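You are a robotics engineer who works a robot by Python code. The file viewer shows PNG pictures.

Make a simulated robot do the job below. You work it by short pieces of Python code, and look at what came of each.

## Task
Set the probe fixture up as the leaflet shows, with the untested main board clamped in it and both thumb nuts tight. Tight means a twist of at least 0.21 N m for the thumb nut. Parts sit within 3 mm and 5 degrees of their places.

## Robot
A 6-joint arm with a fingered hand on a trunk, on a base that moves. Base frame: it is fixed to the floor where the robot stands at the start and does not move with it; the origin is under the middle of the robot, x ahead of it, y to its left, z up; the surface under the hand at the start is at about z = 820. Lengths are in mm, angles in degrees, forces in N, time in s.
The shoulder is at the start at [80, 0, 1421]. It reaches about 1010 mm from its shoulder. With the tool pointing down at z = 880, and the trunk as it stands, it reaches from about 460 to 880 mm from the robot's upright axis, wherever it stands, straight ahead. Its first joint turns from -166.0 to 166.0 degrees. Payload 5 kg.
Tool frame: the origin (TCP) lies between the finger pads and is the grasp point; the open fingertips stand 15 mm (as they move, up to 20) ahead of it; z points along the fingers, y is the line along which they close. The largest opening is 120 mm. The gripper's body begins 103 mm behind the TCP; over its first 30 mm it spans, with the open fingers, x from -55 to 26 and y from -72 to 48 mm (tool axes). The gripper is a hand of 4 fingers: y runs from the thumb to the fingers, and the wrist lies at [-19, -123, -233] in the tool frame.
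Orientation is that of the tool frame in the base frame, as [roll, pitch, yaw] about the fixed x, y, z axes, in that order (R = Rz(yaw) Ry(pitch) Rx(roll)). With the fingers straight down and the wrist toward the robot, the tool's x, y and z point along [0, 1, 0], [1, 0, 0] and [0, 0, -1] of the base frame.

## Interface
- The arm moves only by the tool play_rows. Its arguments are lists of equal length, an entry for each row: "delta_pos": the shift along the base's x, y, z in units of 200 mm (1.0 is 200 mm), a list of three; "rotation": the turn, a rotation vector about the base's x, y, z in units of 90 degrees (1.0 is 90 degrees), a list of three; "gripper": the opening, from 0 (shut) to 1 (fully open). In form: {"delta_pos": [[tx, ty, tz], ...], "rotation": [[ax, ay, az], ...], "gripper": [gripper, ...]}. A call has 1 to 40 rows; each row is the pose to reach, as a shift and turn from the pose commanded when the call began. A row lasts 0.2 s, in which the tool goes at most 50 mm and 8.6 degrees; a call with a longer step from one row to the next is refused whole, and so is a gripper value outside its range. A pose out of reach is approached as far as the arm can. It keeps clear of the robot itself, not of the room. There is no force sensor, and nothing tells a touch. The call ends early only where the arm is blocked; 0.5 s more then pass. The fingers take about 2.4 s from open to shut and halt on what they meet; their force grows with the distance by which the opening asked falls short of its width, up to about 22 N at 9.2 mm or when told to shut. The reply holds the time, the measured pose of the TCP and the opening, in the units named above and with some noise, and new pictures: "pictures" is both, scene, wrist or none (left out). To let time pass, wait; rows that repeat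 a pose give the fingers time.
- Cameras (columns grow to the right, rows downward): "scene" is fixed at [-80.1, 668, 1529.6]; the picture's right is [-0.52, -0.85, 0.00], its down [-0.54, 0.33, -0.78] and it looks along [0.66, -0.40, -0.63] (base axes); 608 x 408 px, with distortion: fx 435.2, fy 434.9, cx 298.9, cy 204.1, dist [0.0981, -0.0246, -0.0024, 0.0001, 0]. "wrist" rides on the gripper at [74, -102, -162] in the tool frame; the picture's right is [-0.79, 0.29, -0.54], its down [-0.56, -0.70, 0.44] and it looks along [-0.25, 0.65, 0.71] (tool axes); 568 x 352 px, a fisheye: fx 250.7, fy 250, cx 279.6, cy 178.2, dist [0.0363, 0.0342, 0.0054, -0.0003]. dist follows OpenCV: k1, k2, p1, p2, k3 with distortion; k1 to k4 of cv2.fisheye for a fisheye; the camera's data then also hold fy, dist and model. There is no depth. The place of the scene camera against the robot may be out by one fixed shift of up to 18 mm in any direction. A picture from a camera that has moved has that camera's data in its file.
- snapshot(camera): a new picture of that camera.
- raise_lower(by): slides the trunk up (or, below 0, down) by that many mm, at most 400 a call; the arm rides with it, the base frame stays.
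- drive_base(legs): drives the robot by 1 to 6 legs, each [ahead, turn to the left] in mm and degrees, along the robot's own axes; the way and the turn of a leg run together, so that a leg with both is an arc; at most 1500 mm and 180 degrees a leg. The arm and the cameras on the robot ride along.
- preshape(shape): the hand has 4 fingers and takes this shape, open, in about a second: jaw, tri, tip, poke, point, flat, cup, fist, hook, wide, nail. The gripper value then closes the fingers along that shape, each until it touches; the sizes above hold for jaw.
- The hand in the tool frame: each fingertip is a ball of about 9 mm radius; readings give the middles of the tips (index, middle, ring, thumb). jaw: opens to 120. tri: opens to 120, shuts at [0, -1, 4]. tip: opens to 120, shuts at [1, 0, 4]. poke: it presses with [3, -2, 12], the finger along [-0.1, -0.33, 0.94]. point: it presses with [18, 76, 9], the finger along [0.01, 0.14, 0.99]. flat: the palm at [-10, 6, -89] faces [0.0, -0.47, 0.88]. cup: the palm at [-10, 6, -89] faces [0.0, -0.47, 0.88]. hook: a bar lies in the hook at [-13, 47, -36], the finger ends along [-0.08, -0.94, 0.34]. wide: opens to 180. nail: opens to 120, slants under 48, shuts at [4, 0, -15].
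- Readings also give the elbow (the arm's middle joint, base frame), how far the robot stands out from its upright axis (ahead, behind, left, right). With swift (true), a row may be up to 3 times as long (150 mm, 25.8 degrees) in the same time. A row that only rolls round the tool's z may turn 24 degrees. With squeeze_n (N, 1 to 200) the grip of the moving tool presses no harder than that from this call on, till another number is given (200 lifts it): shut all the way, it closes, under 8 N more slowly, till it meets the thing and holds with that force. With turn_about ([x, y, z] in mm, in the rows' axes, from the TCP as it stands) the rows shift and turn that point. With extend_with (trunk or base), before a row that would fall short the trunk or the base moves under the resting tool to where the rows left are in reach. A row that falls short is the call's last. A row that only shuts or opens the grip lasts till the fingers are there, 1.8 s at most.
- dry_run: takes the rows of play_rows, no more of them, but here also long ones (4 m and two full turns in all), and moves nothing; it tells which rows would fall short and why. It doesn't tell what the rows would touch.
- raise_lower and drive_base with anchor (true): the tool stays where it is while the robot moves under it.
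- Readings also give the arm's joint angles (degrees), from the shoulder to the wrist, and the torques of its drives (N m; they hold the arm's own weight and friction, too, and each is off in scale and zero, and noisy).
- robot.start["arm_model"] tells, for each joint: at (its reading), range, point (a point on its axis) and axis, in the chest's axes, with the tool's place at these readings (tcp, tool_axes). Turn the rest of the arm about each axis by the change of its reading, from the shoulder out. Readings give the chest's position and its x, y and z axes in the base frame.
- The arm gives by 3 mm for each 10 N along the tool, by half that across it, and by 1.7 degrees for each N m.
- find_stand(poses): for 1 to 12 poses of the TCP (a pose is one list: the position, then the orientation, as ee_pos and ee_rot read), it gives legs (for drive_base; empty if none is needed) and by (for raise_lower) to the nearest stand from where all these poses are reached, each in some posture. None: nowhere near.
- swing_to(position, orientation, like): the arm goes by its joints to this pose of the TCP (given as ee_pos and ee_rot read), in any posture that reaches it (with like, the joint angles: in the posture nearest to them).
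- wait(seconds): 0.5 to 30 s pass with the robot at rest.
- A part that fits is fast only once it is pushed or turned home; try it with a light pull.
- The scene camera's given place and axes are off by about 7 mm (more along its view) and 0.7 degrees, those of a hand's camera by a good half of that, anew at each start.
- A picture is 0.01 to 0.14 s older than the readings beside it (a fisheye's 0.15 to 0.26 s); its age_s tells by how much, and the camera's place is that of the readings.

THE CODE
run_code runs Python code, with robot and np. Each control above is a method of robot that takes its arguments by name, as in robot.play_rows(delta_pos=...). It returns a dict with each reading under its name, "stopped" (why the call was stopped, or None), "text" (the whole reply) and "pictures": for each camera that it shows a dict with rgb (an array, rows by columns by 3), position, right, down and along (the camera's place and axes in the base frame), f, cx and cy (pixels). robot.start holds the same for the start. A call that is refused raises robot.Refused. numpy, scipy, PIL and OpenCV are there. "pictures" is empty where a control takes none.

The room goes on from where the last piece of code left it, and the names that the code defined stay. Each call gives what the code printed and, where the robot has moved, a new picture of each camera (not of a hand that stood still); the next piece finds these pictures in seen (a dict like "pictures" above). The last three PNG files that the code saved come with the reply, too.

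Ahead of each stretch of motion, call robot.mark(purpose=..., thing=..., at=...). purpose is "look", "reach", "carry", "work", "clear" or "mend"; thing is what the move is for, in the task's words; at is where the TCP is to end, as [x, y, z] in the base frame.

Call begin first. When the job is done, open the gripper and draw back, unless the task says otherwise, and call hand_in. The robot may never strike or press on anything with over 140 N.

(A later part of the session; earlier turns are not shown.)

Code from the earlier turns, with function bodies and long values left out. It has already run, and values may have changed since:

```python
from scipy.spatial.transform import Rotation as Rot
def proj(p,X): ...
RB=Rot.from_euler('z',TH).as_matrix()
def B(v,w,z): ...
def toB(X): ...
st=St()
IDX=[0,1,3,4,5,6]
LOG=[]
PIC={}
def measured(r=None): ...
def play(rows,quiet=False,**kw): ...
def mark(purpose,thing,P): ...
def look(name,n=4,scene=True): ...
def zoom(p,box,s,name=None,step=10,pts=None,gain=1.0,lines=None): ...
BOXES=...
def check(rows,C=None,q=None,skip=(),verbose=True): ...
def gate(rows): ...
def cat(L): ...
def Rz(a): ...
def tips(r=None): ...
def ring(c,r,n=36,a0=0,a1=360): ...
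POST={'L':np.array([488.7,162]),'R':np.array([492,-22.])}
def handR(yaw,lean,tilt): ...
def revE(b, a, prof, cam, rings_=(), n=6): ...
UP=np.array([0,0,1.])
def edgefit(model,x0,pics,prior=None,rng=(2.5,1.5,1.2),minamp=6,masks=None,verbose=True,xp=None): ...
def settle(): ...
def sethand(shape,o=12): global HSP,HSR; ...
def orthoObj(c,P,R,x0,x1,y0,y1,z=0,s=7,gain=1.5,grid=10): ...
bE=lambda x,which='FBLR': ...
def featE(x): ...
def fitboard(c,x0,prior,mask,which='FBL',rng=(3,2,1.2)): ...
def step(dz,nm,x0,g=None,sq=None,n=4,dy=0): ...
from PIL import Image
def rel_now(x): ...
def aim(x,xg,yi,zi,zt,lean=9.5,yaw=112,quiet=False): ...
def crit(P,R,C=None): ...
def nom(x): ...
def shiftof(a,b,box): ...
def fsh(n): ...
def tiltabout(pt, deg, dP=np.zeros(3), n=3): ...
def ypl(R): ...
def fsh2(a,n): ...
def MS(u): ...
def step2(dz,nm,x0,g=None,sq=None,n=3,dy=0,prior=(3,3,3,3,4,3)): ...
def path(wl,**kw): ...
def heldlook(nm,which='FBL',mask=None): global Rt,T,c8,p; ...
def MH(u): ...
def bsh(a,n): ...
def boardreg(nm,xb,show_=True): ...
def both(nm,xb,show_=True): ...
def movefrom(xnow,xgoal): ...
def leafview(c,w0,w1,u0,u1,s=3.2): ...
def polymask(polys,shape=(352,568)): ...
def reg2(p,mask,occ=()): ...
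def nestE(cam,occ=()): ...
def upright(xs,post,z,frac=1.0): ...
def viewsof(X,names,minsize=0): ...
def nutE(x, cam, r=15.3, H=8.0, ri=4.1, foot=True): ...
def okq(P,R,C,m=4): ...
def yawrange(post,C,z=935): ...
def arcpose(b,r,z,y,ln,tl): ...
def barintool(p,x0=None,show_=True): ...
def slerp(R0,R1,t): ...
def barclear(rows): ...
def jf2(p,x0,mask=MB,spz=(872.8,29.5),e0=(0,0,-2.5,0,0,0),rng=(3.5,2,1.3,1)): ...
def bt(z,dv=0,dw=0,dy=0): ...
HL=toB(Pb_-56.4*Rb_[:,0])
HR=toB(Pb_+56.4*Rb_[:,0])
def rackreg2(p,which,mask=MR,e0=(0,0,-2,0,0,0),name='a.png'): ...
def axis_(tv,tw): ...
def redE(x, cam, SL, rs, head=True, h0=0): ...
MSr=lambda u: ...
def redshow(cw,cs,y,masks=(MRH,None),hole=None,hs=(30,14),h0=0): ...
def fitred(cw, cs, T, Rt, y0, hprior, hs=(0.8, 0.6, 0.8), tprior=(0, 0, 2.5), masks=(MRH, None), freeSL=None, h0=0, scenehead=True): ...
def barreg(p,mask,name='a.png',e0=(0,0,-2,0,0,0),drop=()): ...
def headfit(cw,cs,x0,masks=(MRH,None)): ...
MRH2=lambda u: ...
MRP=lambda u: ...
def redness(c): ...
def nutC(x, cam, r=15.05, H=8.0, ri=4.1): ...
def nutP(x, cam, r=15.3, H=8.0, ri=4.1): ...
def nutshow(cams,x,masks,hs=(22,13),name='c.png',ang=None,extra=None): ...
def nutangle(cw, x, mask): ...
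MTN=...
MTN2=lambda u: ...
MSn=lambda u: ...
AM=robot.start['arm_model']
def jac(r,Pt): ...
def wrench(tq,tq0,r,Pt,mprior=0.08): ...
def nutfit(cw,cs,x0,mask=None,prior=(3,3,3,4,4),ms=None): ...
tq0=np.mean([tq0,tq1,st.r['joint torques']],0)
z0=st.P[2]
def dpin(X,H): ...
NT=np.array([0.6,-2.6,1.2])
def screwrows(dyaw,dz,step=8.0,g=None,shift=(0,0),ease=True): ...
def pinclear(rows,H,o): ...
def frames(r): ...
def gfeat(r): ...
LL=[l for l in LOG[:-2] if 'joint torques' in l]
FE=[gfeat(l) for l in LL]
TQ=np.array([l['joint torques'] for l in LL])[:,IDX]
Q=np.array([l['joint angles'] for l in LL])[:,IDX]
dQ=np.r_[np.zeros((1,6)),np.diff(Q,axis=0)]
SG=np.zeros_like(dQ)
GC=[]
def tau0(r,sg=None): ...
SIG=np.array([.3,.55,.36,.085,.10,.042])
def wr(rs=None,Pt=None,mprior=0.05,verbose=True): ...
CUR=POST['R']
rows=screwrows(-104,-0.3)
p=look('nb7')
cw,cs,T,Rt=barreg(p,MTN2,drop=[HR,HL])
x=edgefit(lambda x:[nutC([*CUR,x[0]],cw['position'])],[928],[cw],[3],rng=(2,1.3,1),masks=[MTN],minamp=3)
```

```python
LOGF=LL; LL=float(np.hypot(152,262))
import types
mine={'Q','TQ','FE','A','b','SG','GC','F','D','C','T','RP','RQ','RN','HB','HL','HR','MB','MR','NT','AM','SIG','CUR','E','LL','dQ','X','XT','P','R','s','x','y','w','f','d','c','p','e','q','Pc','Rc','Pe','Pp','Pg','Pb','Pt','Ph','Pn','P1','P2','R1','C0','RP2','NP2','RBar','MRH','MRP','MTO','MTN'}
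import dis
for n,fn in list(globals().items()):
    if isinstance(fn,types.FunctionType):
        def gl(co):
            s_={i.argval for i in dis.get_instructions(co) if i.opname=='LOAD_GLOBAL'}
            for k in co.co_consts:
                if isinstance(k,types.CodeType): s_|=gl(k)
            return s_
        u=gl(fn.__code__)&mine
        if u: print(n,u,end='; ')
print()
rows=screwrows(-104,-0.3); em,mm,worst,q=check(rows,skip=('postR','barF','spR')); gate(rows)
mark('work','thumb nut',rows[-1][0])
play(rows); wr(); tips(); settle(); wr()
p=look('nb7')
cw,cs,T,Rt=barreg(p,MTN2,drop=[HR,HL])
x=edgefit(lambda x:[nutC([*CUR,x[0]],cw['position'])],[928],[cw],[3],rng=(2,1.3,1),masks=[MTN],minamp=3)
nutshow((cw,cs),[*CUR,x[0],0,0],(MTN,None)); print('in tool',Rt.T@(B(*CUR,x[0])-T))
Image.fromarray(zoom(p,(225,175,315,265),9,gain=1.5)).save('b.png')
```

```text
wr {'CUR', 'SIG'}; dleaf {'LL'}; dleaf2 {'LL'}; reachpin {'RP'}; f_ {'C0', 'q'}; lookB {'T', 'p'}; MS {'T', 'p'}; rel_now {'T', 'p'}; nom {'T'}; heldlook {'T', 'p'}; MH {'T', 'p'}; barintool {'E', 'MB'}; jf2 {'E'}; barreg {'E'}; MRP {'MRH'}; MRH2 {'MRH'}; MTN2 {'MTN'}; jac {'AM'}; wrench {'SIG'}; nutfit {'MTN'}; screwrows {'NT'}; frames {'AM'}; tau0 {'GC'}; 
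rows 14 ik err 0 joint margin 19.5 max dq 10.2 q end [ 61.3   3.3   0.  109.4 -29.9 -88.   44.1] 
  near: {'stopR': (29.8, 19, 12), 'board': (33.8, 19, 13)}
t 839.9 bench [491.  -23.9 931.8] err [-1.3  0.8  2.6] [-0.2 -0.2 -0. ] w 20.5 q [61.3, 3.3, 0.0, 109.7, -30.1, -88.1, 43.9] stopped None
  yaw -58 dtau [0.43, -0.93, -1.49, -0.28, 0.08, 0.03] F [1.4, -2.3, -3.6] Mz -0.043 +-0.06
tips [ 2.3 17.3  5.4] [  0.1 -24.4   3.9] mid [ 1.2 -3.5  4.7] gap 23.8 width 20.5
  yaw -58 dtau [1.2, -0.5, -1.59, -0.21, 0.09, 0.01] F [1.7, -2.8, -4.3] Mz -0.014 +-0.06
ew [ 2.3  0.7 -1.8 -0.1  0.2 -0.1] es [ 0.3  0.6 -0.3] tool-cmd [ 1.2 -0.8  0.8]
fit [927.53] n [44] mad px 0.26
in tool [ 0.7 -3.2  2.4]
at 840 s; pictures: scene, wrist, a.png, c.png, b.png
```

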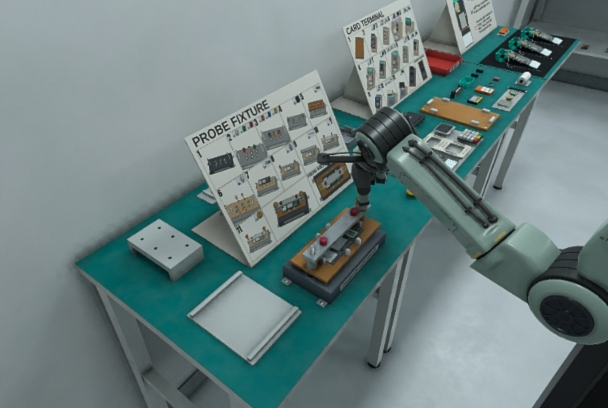

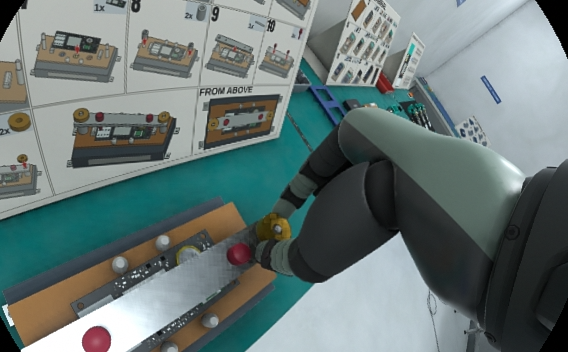

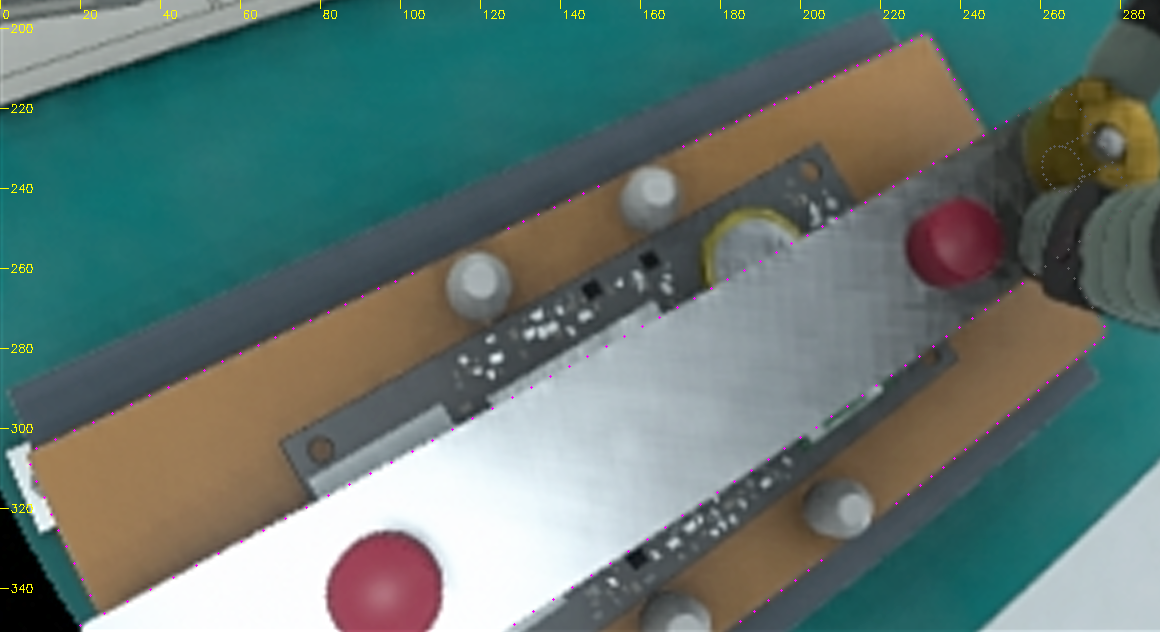

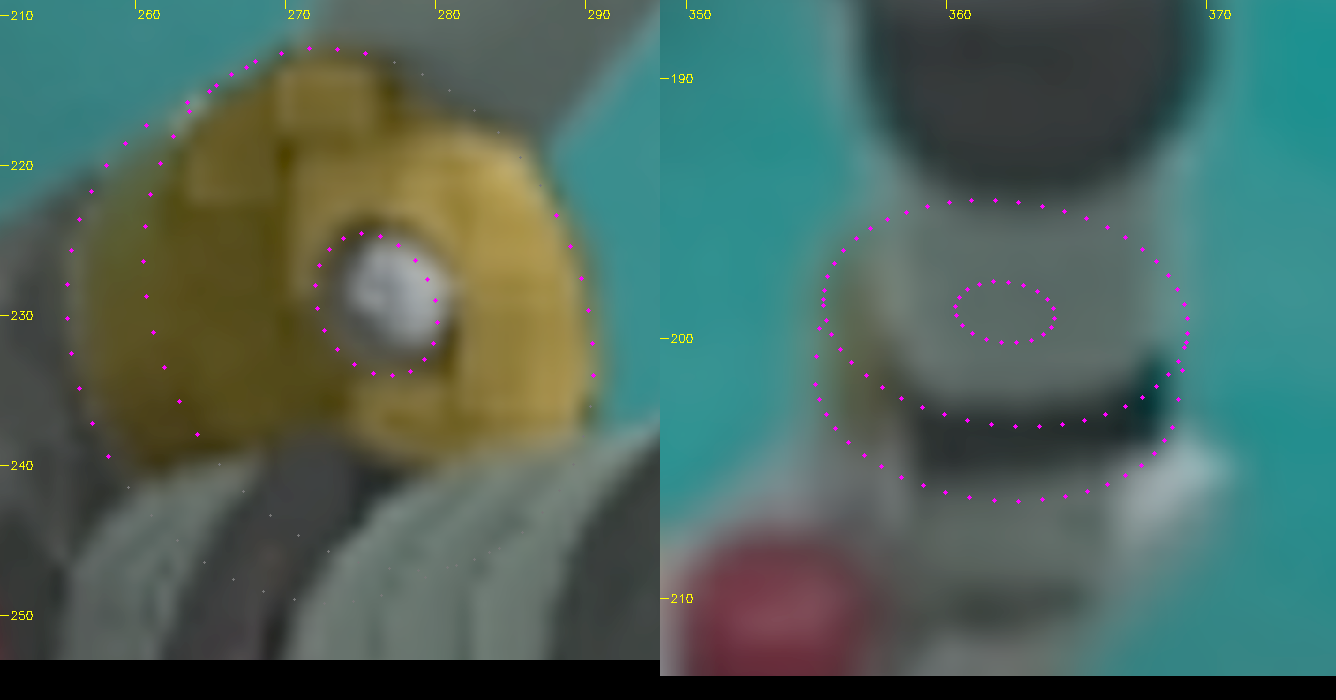

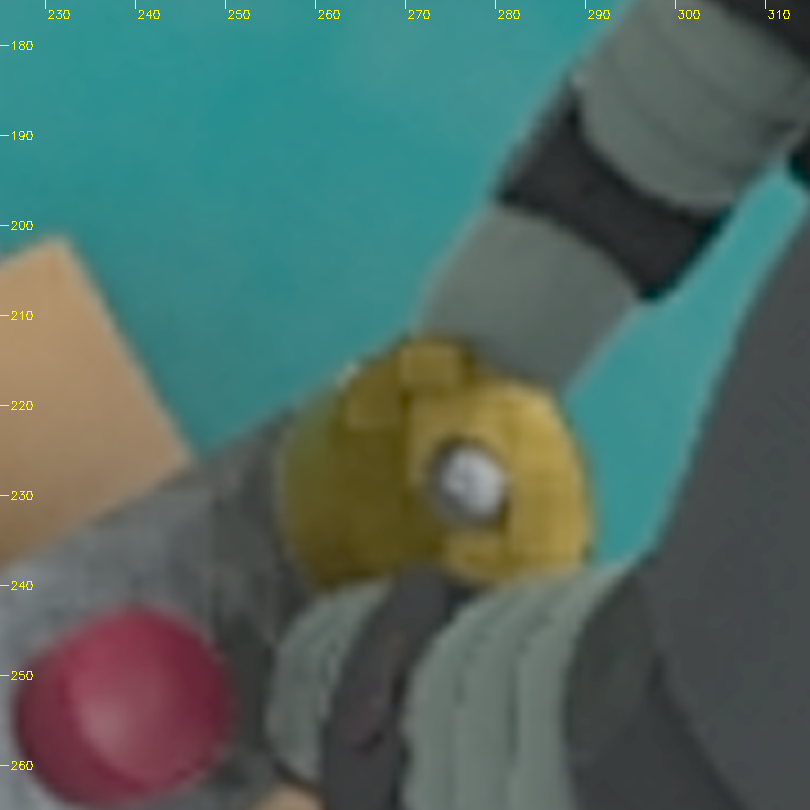

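```python
def backrows(yaw1,dz,g=0.32,shift=(0,0)):
    rows=[(st.P.copy(),st.R.copy(),g)]
    return rows+screwrows(yaw1-ypl(st.R)[0],dz,step=8.5,g=g,shift=shift)
rows=backrows(54,0.8); sethand('tip',38); print('pin',pinclear(rows,HR,38)); gate(rows)
play(rows); tips(); wr(); settle(); wr()
p=look('nb8')
MTP=polymask([[(340,115),(305,150),(288,178),(274,201),(278,212),(290,213),(299,207),(308,203),(298,241),(270,244),(256,246),(251,258),(255,274),(290,286),(320,291),(395,235),(430,275),(480,320),(500,352),(568,352),(568,160),(520,170),(400,115),(360,105)]])
MTP2=lambda u:MTP(u)&(np.hypot(u[:,0]-274,u[:,1]-229)>21)
def nutz(p,post,z0,mask=MTP,scene=True,name='c.png'):
    cw,cs,T,Rt=barreg(p,lambda u:mask(u)&(np.hypot(u[:,0]-274,u[:,1]-229)>21),name=None,drop=[HR,HL,[*POST['L'],911],[*POST['R'],911]])
    def md(x,c):
        a=UP; b=B(x[0],x[1],x[2]-8); L=[revE(b,a,[(0,15.05),(8,15.05)],c['position'],[(8,15.05,0,360,48),(0,15.05,-80,80,22)],n=3)]
        if c is cw: L.append(ring(B(x[0],x[1],x[3]),3.1,20))
        return cat(L)
    cams=[cw,cs] if scene else [cw]; u0=proj(cs,B(*post,z0))[0]
    ms=lambda u:(u[:,0]>u0[0]-5)&~((u[:,0]>u0[0]+4.5)&(u[:,1]<u0[1]+1))
    x=edgefit(lambda x:[md(x,c) for c in cams],[*post,z0,929.8],cams,[.5,.5,3,1],rng=(1.8,1.2,.9),masks=[mask,ms][:len(cams)],minamp=3)
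    nutshow((cw,cs),[*x[:3],0,0],(mask,ms),name=name,extra=lambda cam:ring(B(x[0],x[1],x[3]),3.1,20)[0])
    print('nut top %.2f, post top %.2f, stands out %.2f'%(x[2],x[3],x[3]-x[2]),'in tool',(Rt.T@(B(*x[:3])-T)).round(2)); return x,cw,cs,T,Rt
x,cw,cs,T,Rt=nutz(p,CUR,928.2); ang=nutangle(cw,[*x[:3],0,0],MTP)
```

```text
pin 3.0
t 845.0 bench [493.5 -21.7 930.3] err [ 0.1 -1.3  0.3] [ 0.2 -0.   0.3] w 38.2 q [87.2, 14.8, 0.0, 94.5, 39.1, -101.7, -77.5] stopped None
tips [ 0.3 28.3  5.6] [ -0.2 -29.5   2.6] mid [ 0.  -0.6  4.1] gap 39.9 width 38.2
  yaw 54 dtau [-0.22, 0.21, -0.23, 0.03, -0.06, 0.03] F [-0.1, 0.3, -0.1] Mz -0.017 +-0.06
  yaw 54 dtau [0.1, -0.45, 0.04, -0.03, 0.08, 0.03] F [0.1, 0.0, -0.4] Mz -0.058 +-0.06
ew [-0.2  0.9 -1.7 -0.1  0.1 -0.2] es [ 0.3  0.5 -0.3] tool-cmd [ 0.2 -1.4 -2. ]
fit [492.39, -22.14, 929.11, 929.63] n [59, 44] mad px 0.15
nut top 929.11, post top 929.63, stands out 0.52 in tool [ 0.8 -0.9 -1.1]
corner at 17.8 amp 0.11 r 15.24 n 63
at 845 s; pictures: scene, wrist, c.png
```

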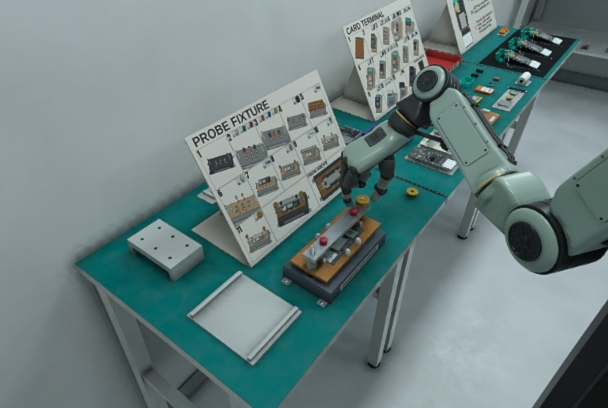

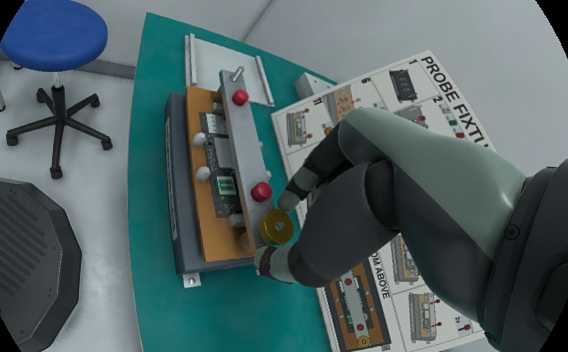

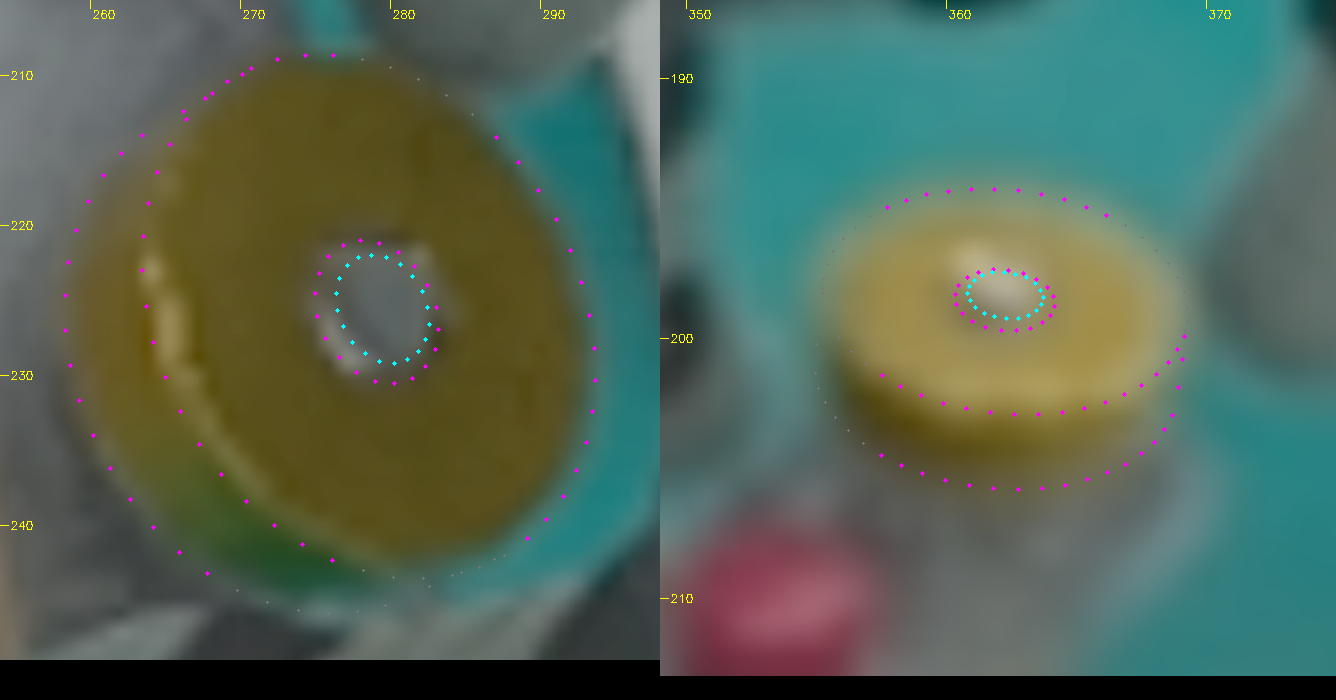

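```python
def stroke(yaw1=-58,push=1.5,lead=0.3,sq=10,dz0=0.0,step=8.0):
    P0,R0=st.P.copy(),st.R.copy(); A=P0+R0@NT; dy=yaw1-ypl(R0)[0]; n=int(np.ceil(abs(dy)/step))+1; v=np.ones(n); v[0]=v[-1]=0.5; ts=np.cumsum(v)/v.sum()
    rows=[(P0,R0,0.0)]
    for t in ts:
        R=Rz(dy*t)@R0; rows.append((A-B(0,0,push*min(1,t*4)+lead*t)-R@NT,R,0.0))
    gate(rows); assert pinclear(rows,HR if CUR is POST['R'] else HL,23)>1.0
    mark('work','thumb nut',rows[-1][0]); play(rows,squeeze_n=sq); r1=st.r; f=np.array(r1['fingertips']); print('  tips',f[0],f[3]); return wr()
def back(yaw1=54,dz=1.5,g=0.32,shift=(0,0)):
    rows=backrows(yaw1,dz,g,shift); gate(rows); assert pinclear(rows,HR if CUR is POST['R'] else HL,120*g)>1.0
    play(rows)
stroke(push=1.2,lead=0.3)
p=look('nb9',n=2,scene=False); im1=zoom(p,(250,200,300,255),12,gain=1.5)
back(dz=2.2); settle()
p=look('nb10'); x,cw,cs,T,Rt=nutz(p,CUR,928.5); ang=nutangle(cw,[*x[:3],0,0],MTP)
Image.fromarray(np.hstack([im1,zoom(p,(250,200,300,255),12,gain=1.5)])).save('b.png')
```

```text
t 849.4 bench [491.6 -25.8 927.8] err [-0.8 -1.1 -0.7] [-0.  -0.2 -0.1] w 22.6 q [61.4, 3.1, 0.0, 109.6, -29.9, -87.8, 44.3] stopped None
  tips [ 2.5 16.8  5.2] [ -0.9 -24.4   3.2]
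  yaw -58 dtau [0.24, 1.28, 0.42, -0.42, 0.77, 0.1] F [2.6, -2.1, 0.2] Mz 0.003 +-0.06
t 854.1 bench [494.9 -20.8 930.6] err [ 1.5 -0.4 -0.1] [0.  0.1 0.3] w 38.1 q [87.0, 14.8, 0.0, 94.8, 38.9, -101.7, -77.3] stopped None
ew [-0.8  1.1 -2.2 -0.2  0.2 -0.1] es [ 0.3  0.5 -0.3] tool-cmd [ 0.6 -1.5 -1.8]
fit [492.39, -22.02, 928.68, 931.08] n [66, 38] mad px 0.22
nut top 928.68, post top 931.08, stands out 2.40 in tool [ 1.3 -1.   0.2]
corner at 14.4 amp 0.02 r 15.13 n 58
at 855 s; pictures: scene, wrist, c.png, b.png
```

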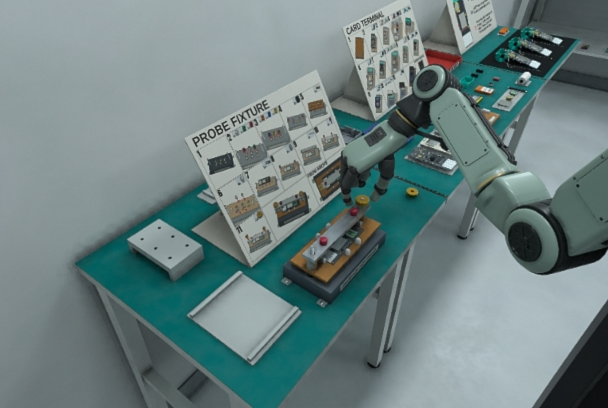

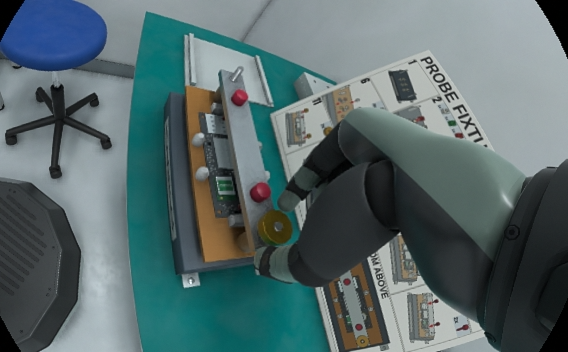

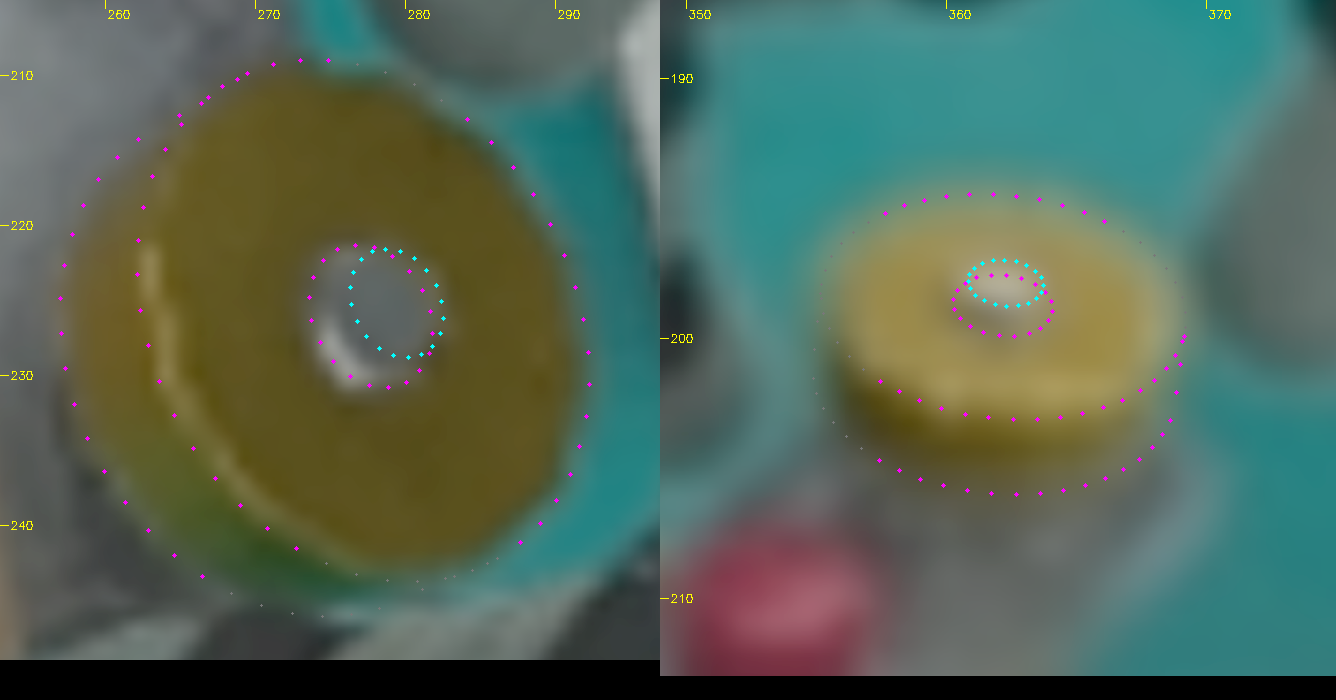

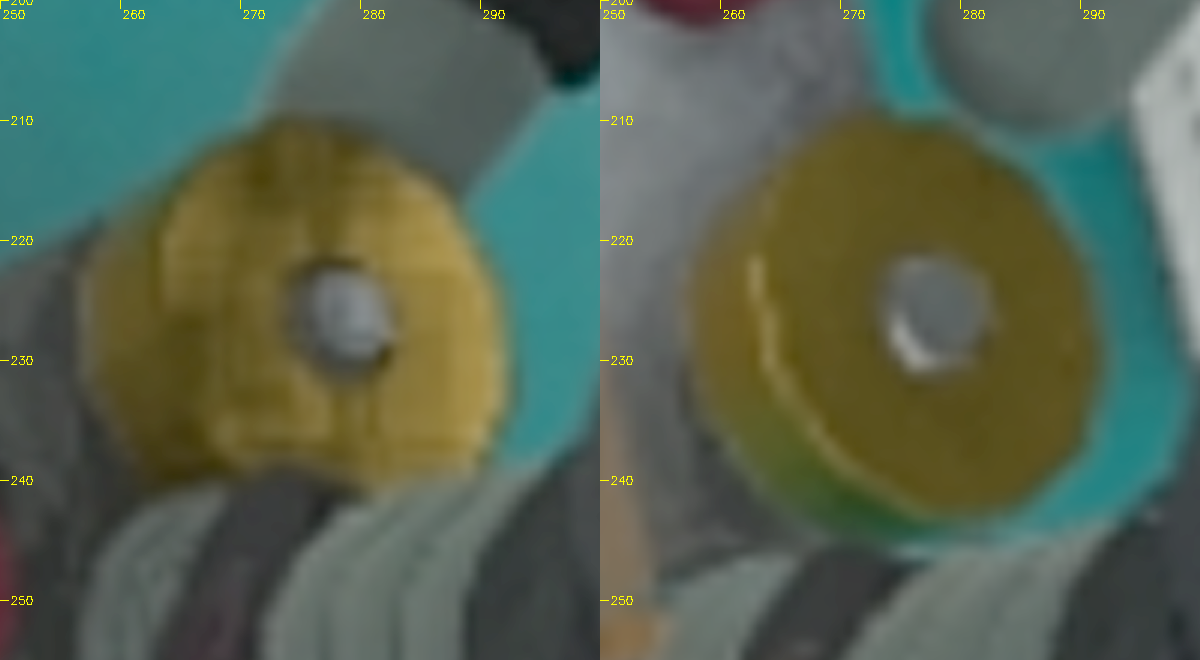

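```python
AXc=toB(st.P+st.R@NT)[:2]+[-0.3,0.3]; print(AXc)
def npose(yaw,ztop):
    R=handR(yaw,2.5,-3.0); return B(*AXc,ztop+1.7)-R@NT,R
def arc(y0,y1,z0,z1,g,step=8.4,blend=False):
    n=int(np.ceil(abs(y1-y0)/step))+1; v=np.ones(n); v[0]=v[-1]=0.5; ts=np.cumsum(v)/v.sum(); rows=[]
    if blend:
        Pa,Ra=npose(y0,z0); dP=st.P-Pa; dR=Rot.from_matrix(Ra.T@st.R).as_rotvec()
    for t in ts:
        P,R=npose(y0+(y1-y0)*t,z0+(z1-z0)*t)
        if blend: P=P+dP*(1-t); R=R@Rot.from_rotvec(dR*(1-t)).as_matrix()
        rows.append((P,R,g))
    return rows
PITCH=1.3; Y0,Y1=56,-58
def cycle(ztop,sq=10,push=0.4,y1=None,backto=True):
    y1=Y1 if y1 is None else y1; y0=ypl(st.R)[0]; z1=ztop-PITCH*(y0-y1)/360; H=HR if CUR is POST['R'] else HL
    rows=[(st.P.copy(),st.R.copy(),0.0)]+arc(y0,y1,ztop,z1-push,0.0,blend=True); assert pinclear(rows,H,24)>1
    gate(rows); mark('work','thumb nut',rows[-1][0]); play(rows,squeeze_n=sq,quiet=True); f=np.array(st.r['fingertips']); w=wr(); print('     t',st.r['time_s'],'tips',f[0],f[3],'w',st.r['gripper_width'])
    return z1,w
def ret(ztop,y0=None,g=0.31):
    y0=Y0 if y0 is None else y0; H=HR if CUR is POST['R'] else HL
    rows=[(st.P.copy(),st.R.copy(),g)]+arc(ypl(st.R)[0],y0,ztop,ztop,g,blend=True); pc=pinclear(rows,H,38); assert pc>0.8,pc
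    gate(rows); play(rows,quiet=True)
print(toB(npose(54,928.7)[0]),toB(st.P))
zt=928.7
for i in range(3):
    zt,w=cycle(zt)
    if w[5]<-0.15: break
    ret(zt)
settle()
p=look('nb11'); x,cw,cs,T,Rt=nutz(p,CUR,zt); print('expected',zt)
```

```text
[491.2 -21.9]
[493.1 -20.2 931.8] [493.4 -20.4 930.7]
  yaw -58 dtau [-0.03, 2.66, 0.52, -0.09, 1.38, 0.19] F [5.4, -2.1, -0.6] Mz 0.069 +-0.06
     t 859.1 tips [ 1.8 18.6  3.3] [ -0.1 -24.2   3.2] w 26.1
  yaw -58 dtau [1.27, 0.88, 0.14, -0.56, 0.06, 0.04] F [0.2, -2.2, 0.3] Mz -0.078 +-0.06
     t 868.1 tips [ 2.  18.1  5. ] [  1.1 -24.2   3.3] w 21.7
  yaw -58 dtau [0.53, 0.13, 0.14, -0.07, 0.05, 0.04] F [0.3, -0.6, -0.2] Mz -0.042 +-0.06
     t 876.8 tips [ 1.6 17.   4.9] [ -0.4 -23.7   4.5] w 20.6
ew [-0.7  0.8 -1.4 -0.2  0.1 -0.1] es [ 0.3  0.5 -0.3] tool-cmd [ 0.6 -1.5 -1.6]
fit [492.7, -22.62, 927.44, 929.26] n [58, 40] mad px 0.18
nut top 927.44, post top 929.26, stands out 1.82 in tool [ 0.3 -1.4  1.4]
expected 927.4722222222223
at 882 s; pictures: scene, wrist, c.png
```

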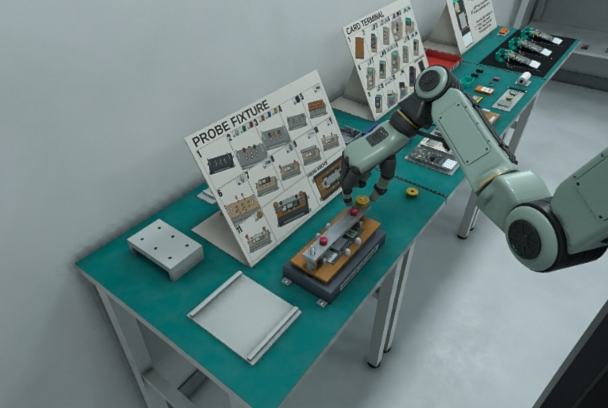

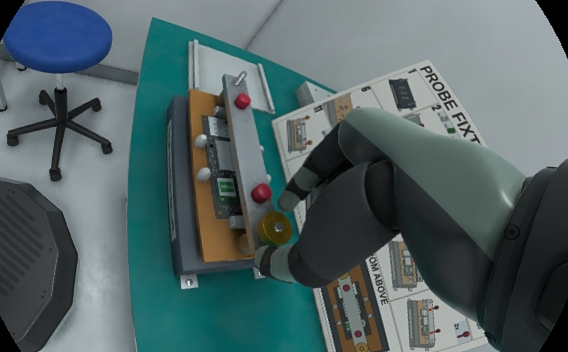

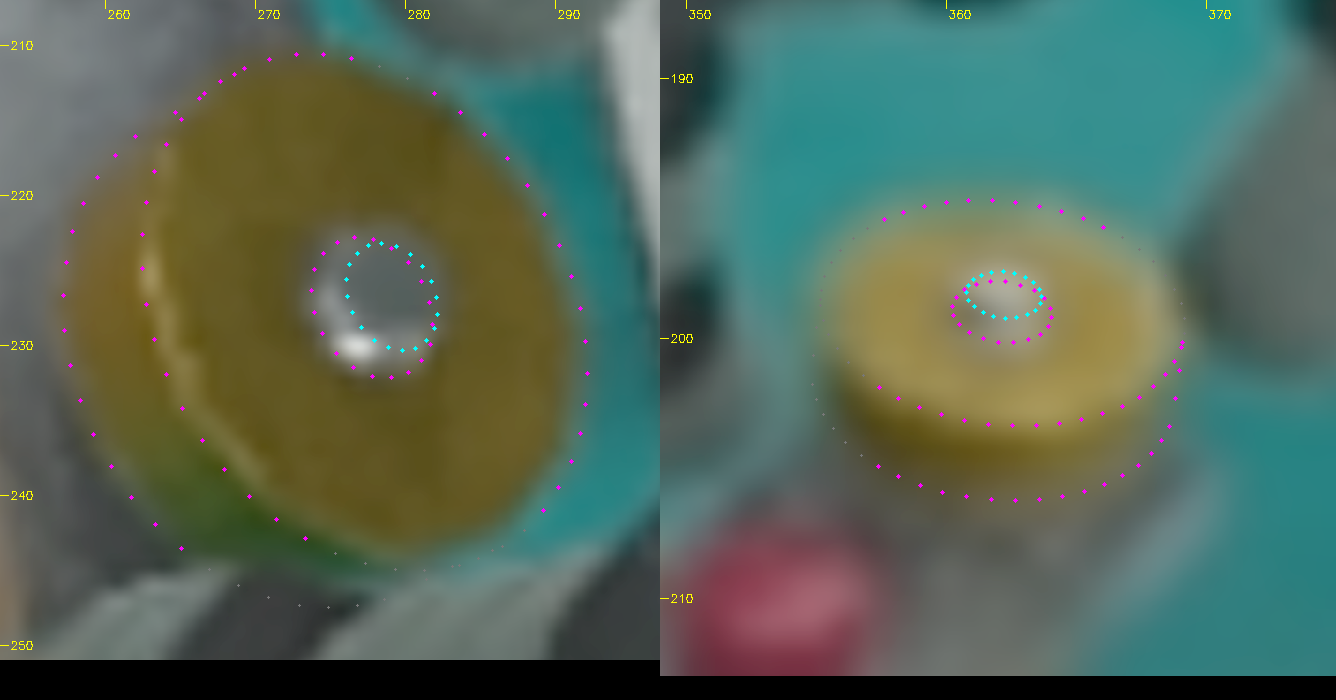

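```python
hit=False
for i in range(4):
    zt,w=cycle(zt)
    if w[5]<-0.15: hit=True; break
    ret(zt)
if not hit:
    settle(); p=look('nb12'); x,cw,cs,T,Rt=nutz(p,CUR,zt); print('expected',zt)
else:
    settle(); wr(); p=look('nb12'); Image.fromarray(zoom(p,(225,175,315,265),9,gain=1.5)).save('b.png')
```

```text
yaw -58 dtau [0.69, 1.0, -0.52, -0.31, 0.18, 0.07] F [1.3, -1.9, -1.1] Mz -0.068 +-0.06
     t 886.0 tips [ 1.8 17.2  5.6] [ -0.2 -24.8   2.6] w 23.1
  yaw -58 dtau [0.7, 1.27, 0.36, -0.67, 0.75, 0.13] F [2.6, -3.0, 0.1] Mz -0.049 +-0.06
     t 895.0 tips [ 1.1 18.4  5.3] [ -0.3 -23.6   3.4] w 20.7
  yaw -58 dtau [0.53, 0.62, 0.35, -0.47, 0.42, 0.04] F [1.2, -2.0, 0.4] Mz 0.006 +-0.06
     t 903.9 tips [ 1.9 17.1  3.9] [ -1.2 -23.1   3.6] w 24.5
  yaw -58 dtau [1.08, 0.49, -0.71, -0.52, 0.12, 0.15] F [1.3, -2.7, -1.7] Mz -0.184 +-0.06
     t 913.5 tips [ 2.  18.5  4.3] [ -3.4 -24.    3.3] w 21.9
  yaw -58 dtau [0.76, 0.37, -0.52, -0.23, 0.52, 0.24] F [3.2, -2.4, -2.5] Mz -0.181 +-0.06
at 914 s; pictures: scene, wrist, b.png
```

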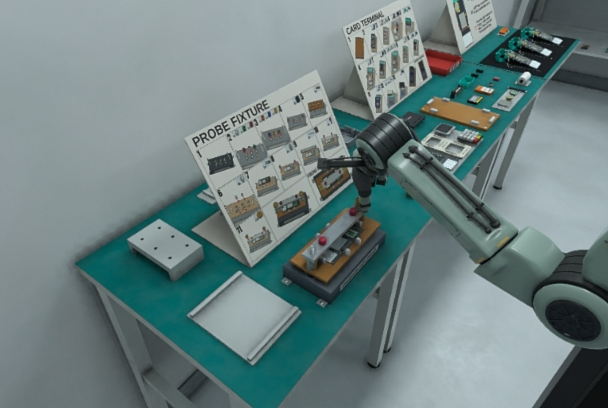

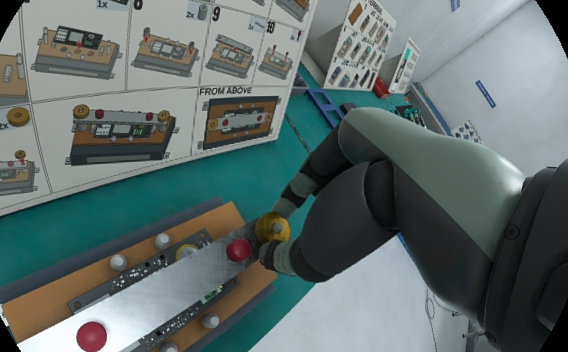

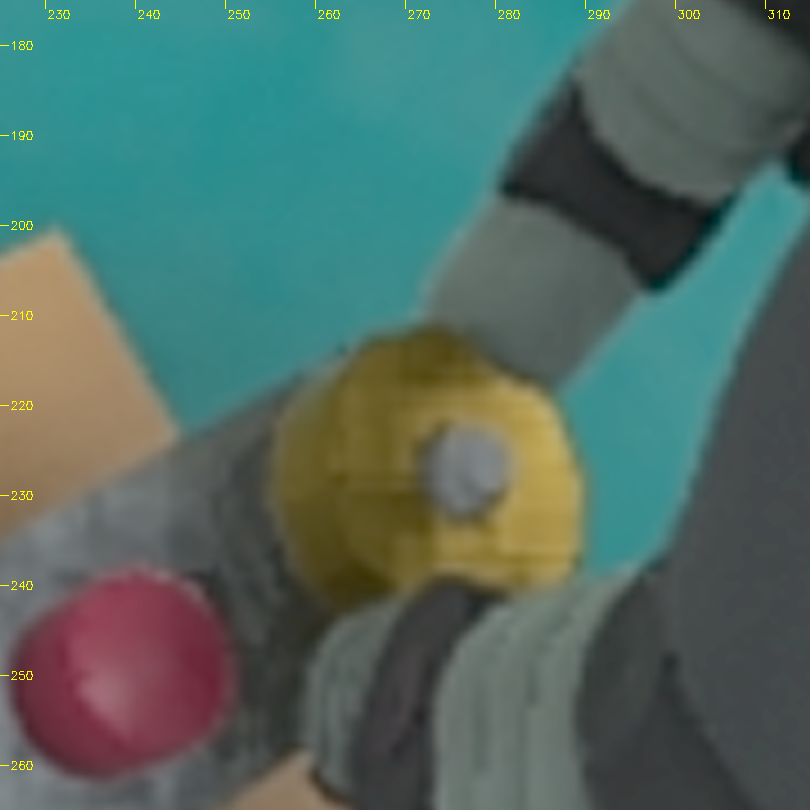

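```python
ret(zt+0.2,y0=40)
rs=[st.r]; settle(); rs.append(st.r); wb=wr(rs)
p=look('nb13'); x,cw,cs,T,Rt=nutz(p,CUR,zt); print('expected',zt)
ang=nutangle(cw,[*x[:3],0,0],MTP)
Pn_=B(*x[:3]); Image.fromarray(orthoObj(cw,Pn_,RB,-20,20,-20,20,s=20,gain=1.8)).save('b.png')
```

```text
yaw 40 dtau [-0.18, 0.52, -0.03, 0.04, 0.0, 0.03] F [0.1, 0.2, 0.2] Mz -0.018 +-0.06
ew [-0.9 -0.6 -5.4 -0.1 -0.2 -0. ] es [ 0.1  0.  -0.8] tool-cmd [ 1.2 -1.3 -4.6]
fit [492.14, -22.96, 925.24, 928.19] n [56, 45] mad px 0.23
nut top 925.24, post top 928.19, stands out 2.95 in tool [ 0.9 -2.5 -0.9]
expected 925.8255555555558
corner at 3.6 amp 0.13 r 15.20 n 82
at 918 s; pictures: scene, wrist, c.png, b.png
```

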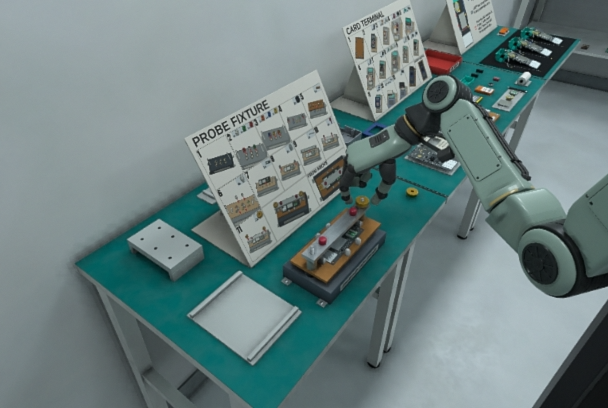

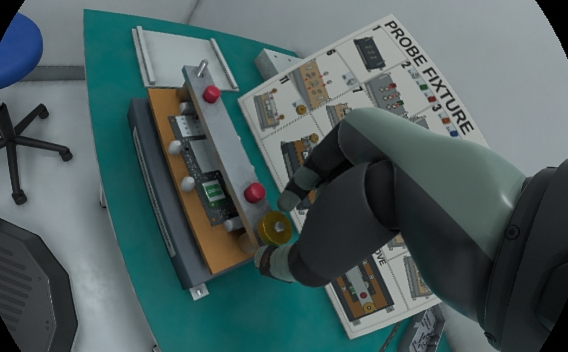

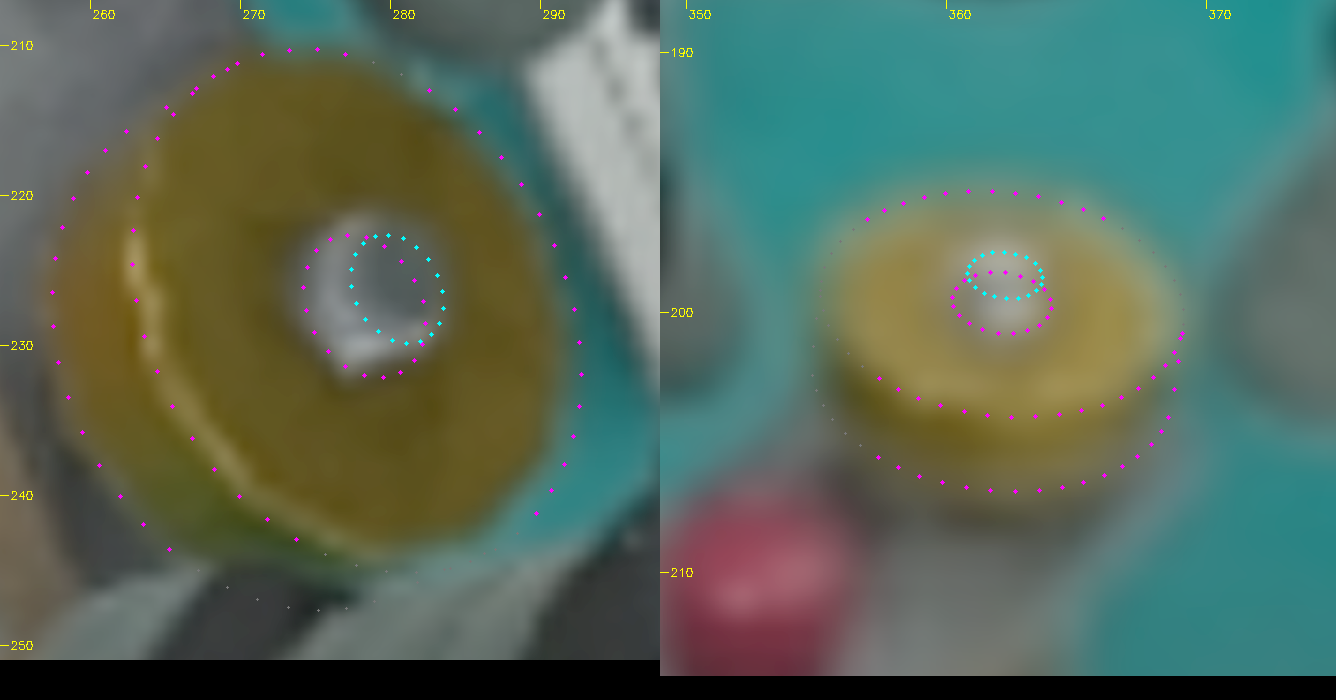

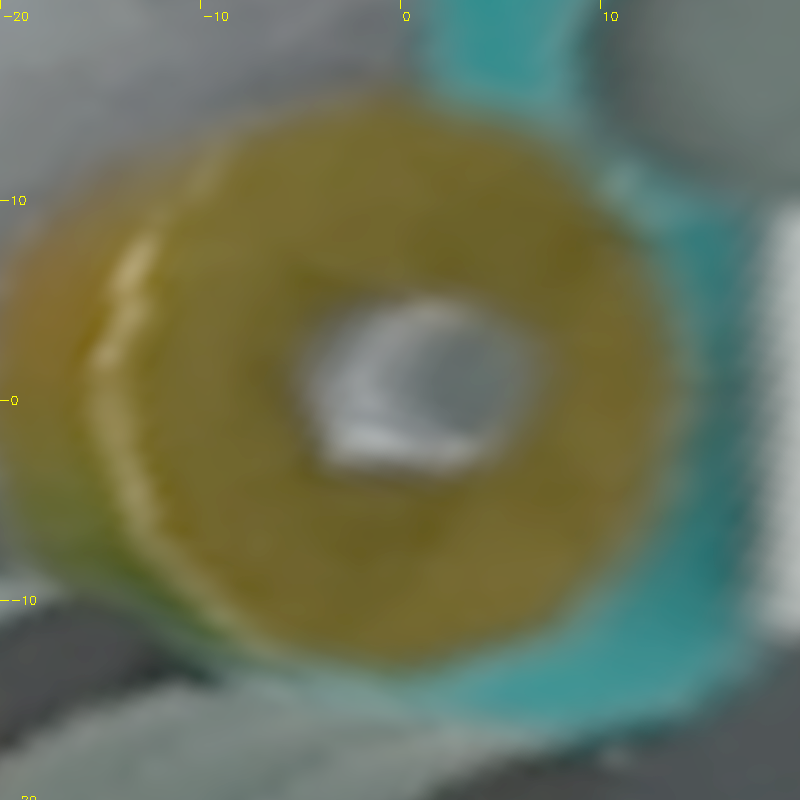

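```python
zt=925.7
def tighten(zt,target=-0.36,ymin=-56,dy=10,sq=20,first=True):
    out=[]
    if first:
        mark('work','thumb nut',st.P); play([(st.P.copy(),st.R.copy(),0.0)],squeeze_n=sq,quiet=True); print('closed',st.r['gripper_width']); wr(); tips()
    while ypl(st.R)[0]-dy>=ymin:
        y0=ypl(st.R)[0]; rows=[(*npose(y0-dy*t,zt),0.0) for t in (0.5,1)]
        play(rows,quiet=True); w=wr(); f=np.array(st.r['fingertips']); print('     tips',f[0],f[3],'w',st.r['gripper_width']); out.append(w[5])
        PIC['tt%d'%len(LOG)]=look('tt',n=1,scene=False)
        if w[5]<target: break
    return out
k0=len(LOG)
out=tighten(zt)
rs=[st.r]; settle(); rs.append(st.r); wr(); settle(); rs.append(st.r); wr(); wr(rs)
ks=[k for k in PIC if k.startswith('tt') and k!='tt' and int(k[2:])>k0]
ims=[zoom(PIC[k],(250,200,300,255),5.5,gain=1.6) for k in ks]; ims+=[ims[0]*0]*(-len(ims)%5)
Image.fromarray(np.vstack([np.hstack(ims[i:i+5]) for i in range(0,len(ims),5)])).save('b.png')
```

```text
closed 20.8
  yaw 40 dtau [0.74, -0.27, 0.68, -0.12, -0.2, 0.01] F [-1.8, -0.9, 1.7] Mz -0.008 +-0.06
tips [ 0.1 17.4  5.1] [  0.1 -21.7   3.3] mid [ 0.1 -2.2  4.2] gap 21.1 width 20.8
  yaw 30 dtau [0.52, 1.15, 0.8, -0.38, 0.74, -0.06] F [1.8, -2.1, 0.1] Mz -0.091 +-0.06
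     tips [ 0.1 17.4  5.1] [ -0.9 -22.    3.5] w 20.2
  yaw 20 dtau [0.14, 0.17, 0.5, -0.18, 0.19, 0.02] F [0.1, -0.7, 0.4] Mz -0.077 +-0.06
     tips [ 0.1 17.4  5.1] [ -0.9 -22.    3.5] w 20.5
  yaw 10 dtau [-0.18, 0.43, 0.26, -0.02, 0.39, 0.03] F [1.6, -0.3, -0.3] Mz -0.062 +-0.06
     tips [ 0.1 17.4  5.1] [ -0.9 -22.    3.5] w 20.5
  yaw 0 dtau [0.28, 2.56, 1.53, -0.22, 0.88, 0.0] F [1.8, -1.8, 2.4] Mz -0.058 +-0.06
     tips [ 0.1 17.4  5.1] [ -0.1 -22.5   3.4] w 20.4
  yaw -10 dtau [0.13, 2.36, 1.43, -0.26, 0.93, 0.03] F [2.3, -1.7, 2.0] Mz -0.058 +-0.06
     tips [ 1.  16.8  5.3] [ -0.1 -22.5   3.4] w 20.3
  yaw -20 dtau [0.29, 1.96, 1.02, -0.34, 0.76, 0.04] F [2.0, -1.8, 1.4] Mz -0.055 +-0.06
     tips [ 1.  16.8  5.3] [ -0.1 -22.5   3.4] w 20.3
  yaw -30 dtau [0.34, 1.7, 0.16, -0.47, 0.38, 0.01] F [1.3, -1.9, 0.2] Mz -0.046 +-0.06
     tips [ 1.6 16.6  4.9] [ -0.1 -22.5   3.4] w 20.7
  yaw -40 dtau [1.09, 1.72, -0.0, -0.67, 0.51, 0.06] F [2.2, -3.2, -0.5] Mz -0.084 +-0.06
     tips [ 1.6 16.6  4.9] [ -0.1 -22.5   3.4] w 20.7
  yaw -50 dtau [0.59, 1.48, 0.65, -0.87, 0.17, 0.01] F [-0.4, -2.1, 2.4] Mz -0.072 +-0.06
     tips [ 1.6 16.6  4.9] [ -1.  -22.9   3.1] w 20.7
  yaw -50 dtau [1.23, 0.97, 1.17, -0.81, 0.09, -0.01] F [-1.1, -2.0, 2.9] Mz -0.062 +-0.06
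  yaw -50 dtau [1.57, 0.96, 0.8, -0.88, 0.17, 0.01] F [-0.3, -2.9, 1.7] Mz -0.078 +-0.06
  yaw -50 dtau [1.13, 1.14, 0.87, -0.85, 0.14, 0.0] F [-0.6, -2.4, 2.3] Mz -0.071 +-0.06
at 928 s; pictures: scene, wrist, b.png
```

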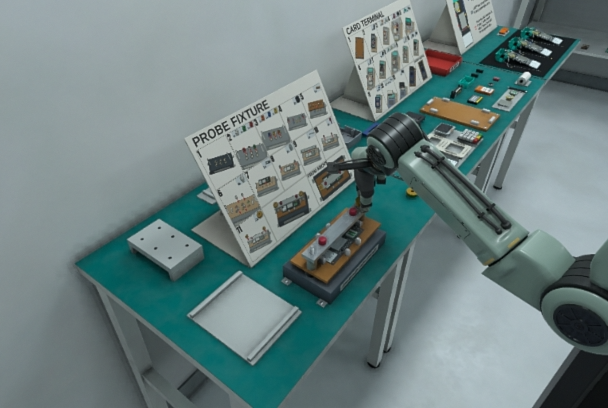

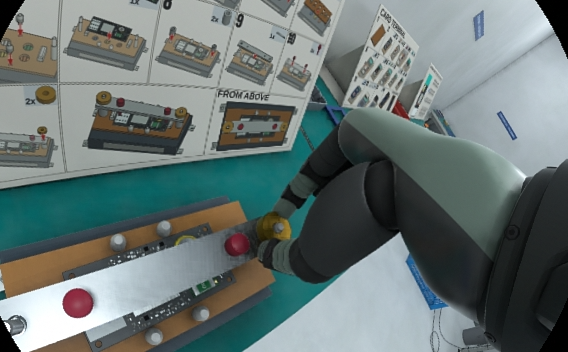

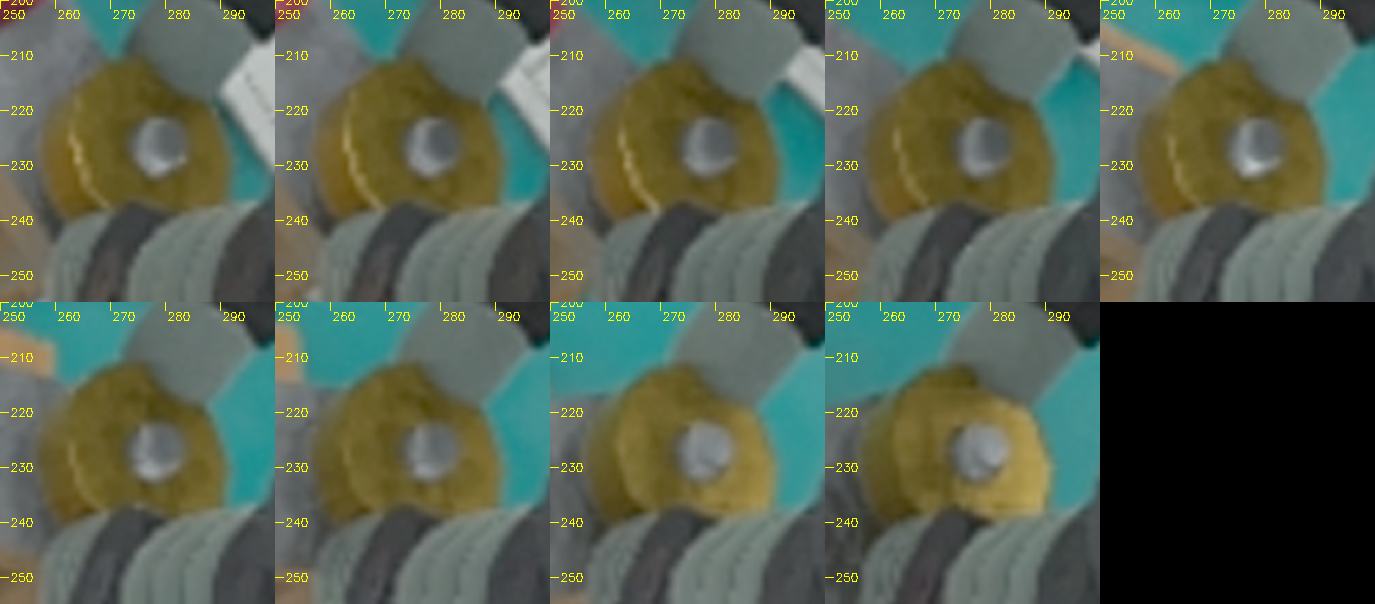

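```python
zt=925.5
ret(zt+0.2,y0=56)
rs=[st.r]; settle(); rs.append(st.r); wb=wr(rs)
p=look('nb14'); x,cw,cs,T,Rt=nutz(p,CUR,zt); print('expected',zt)
ims=[zoom(PIC[k]['scene'],(348,188,378,218),11,gain=1.5) for k in ('nb8','nb11','nb13','nb14')]
ims2=[zoom(PIC[k],(245,200,295,250),6.6,gain=1.6) for k in ('nb8','nb11','nb13','nb14')]
Image.fromarray(np.vstack([np.hstack(ims),np.hstack(ims2)])).save('b.png')
```

```text
yaw 56 dtau [-0.22, 0.35, -0.04, 0.01, -0.01, 0.04] F [0.0, 0.2, 0.1] Mz -0.030 +-0.06
ew [-1.5 -0.4 -5.3  0.3  0.   0.1] es [ 0.1 -0.  -0.8] tool-cmd [ 0.9 -0.  -4.5]
fit [491.85, -22.62, 925.15, 928.68] n [52, 42] mad px 0.23
nut top 925.15, post top 928.68, stands out 3.53 in tool [ 0.3 -3.2 -1.1]
expected 925.5
at 933 s; pictures: scene, wrist, c.png, b.png
```

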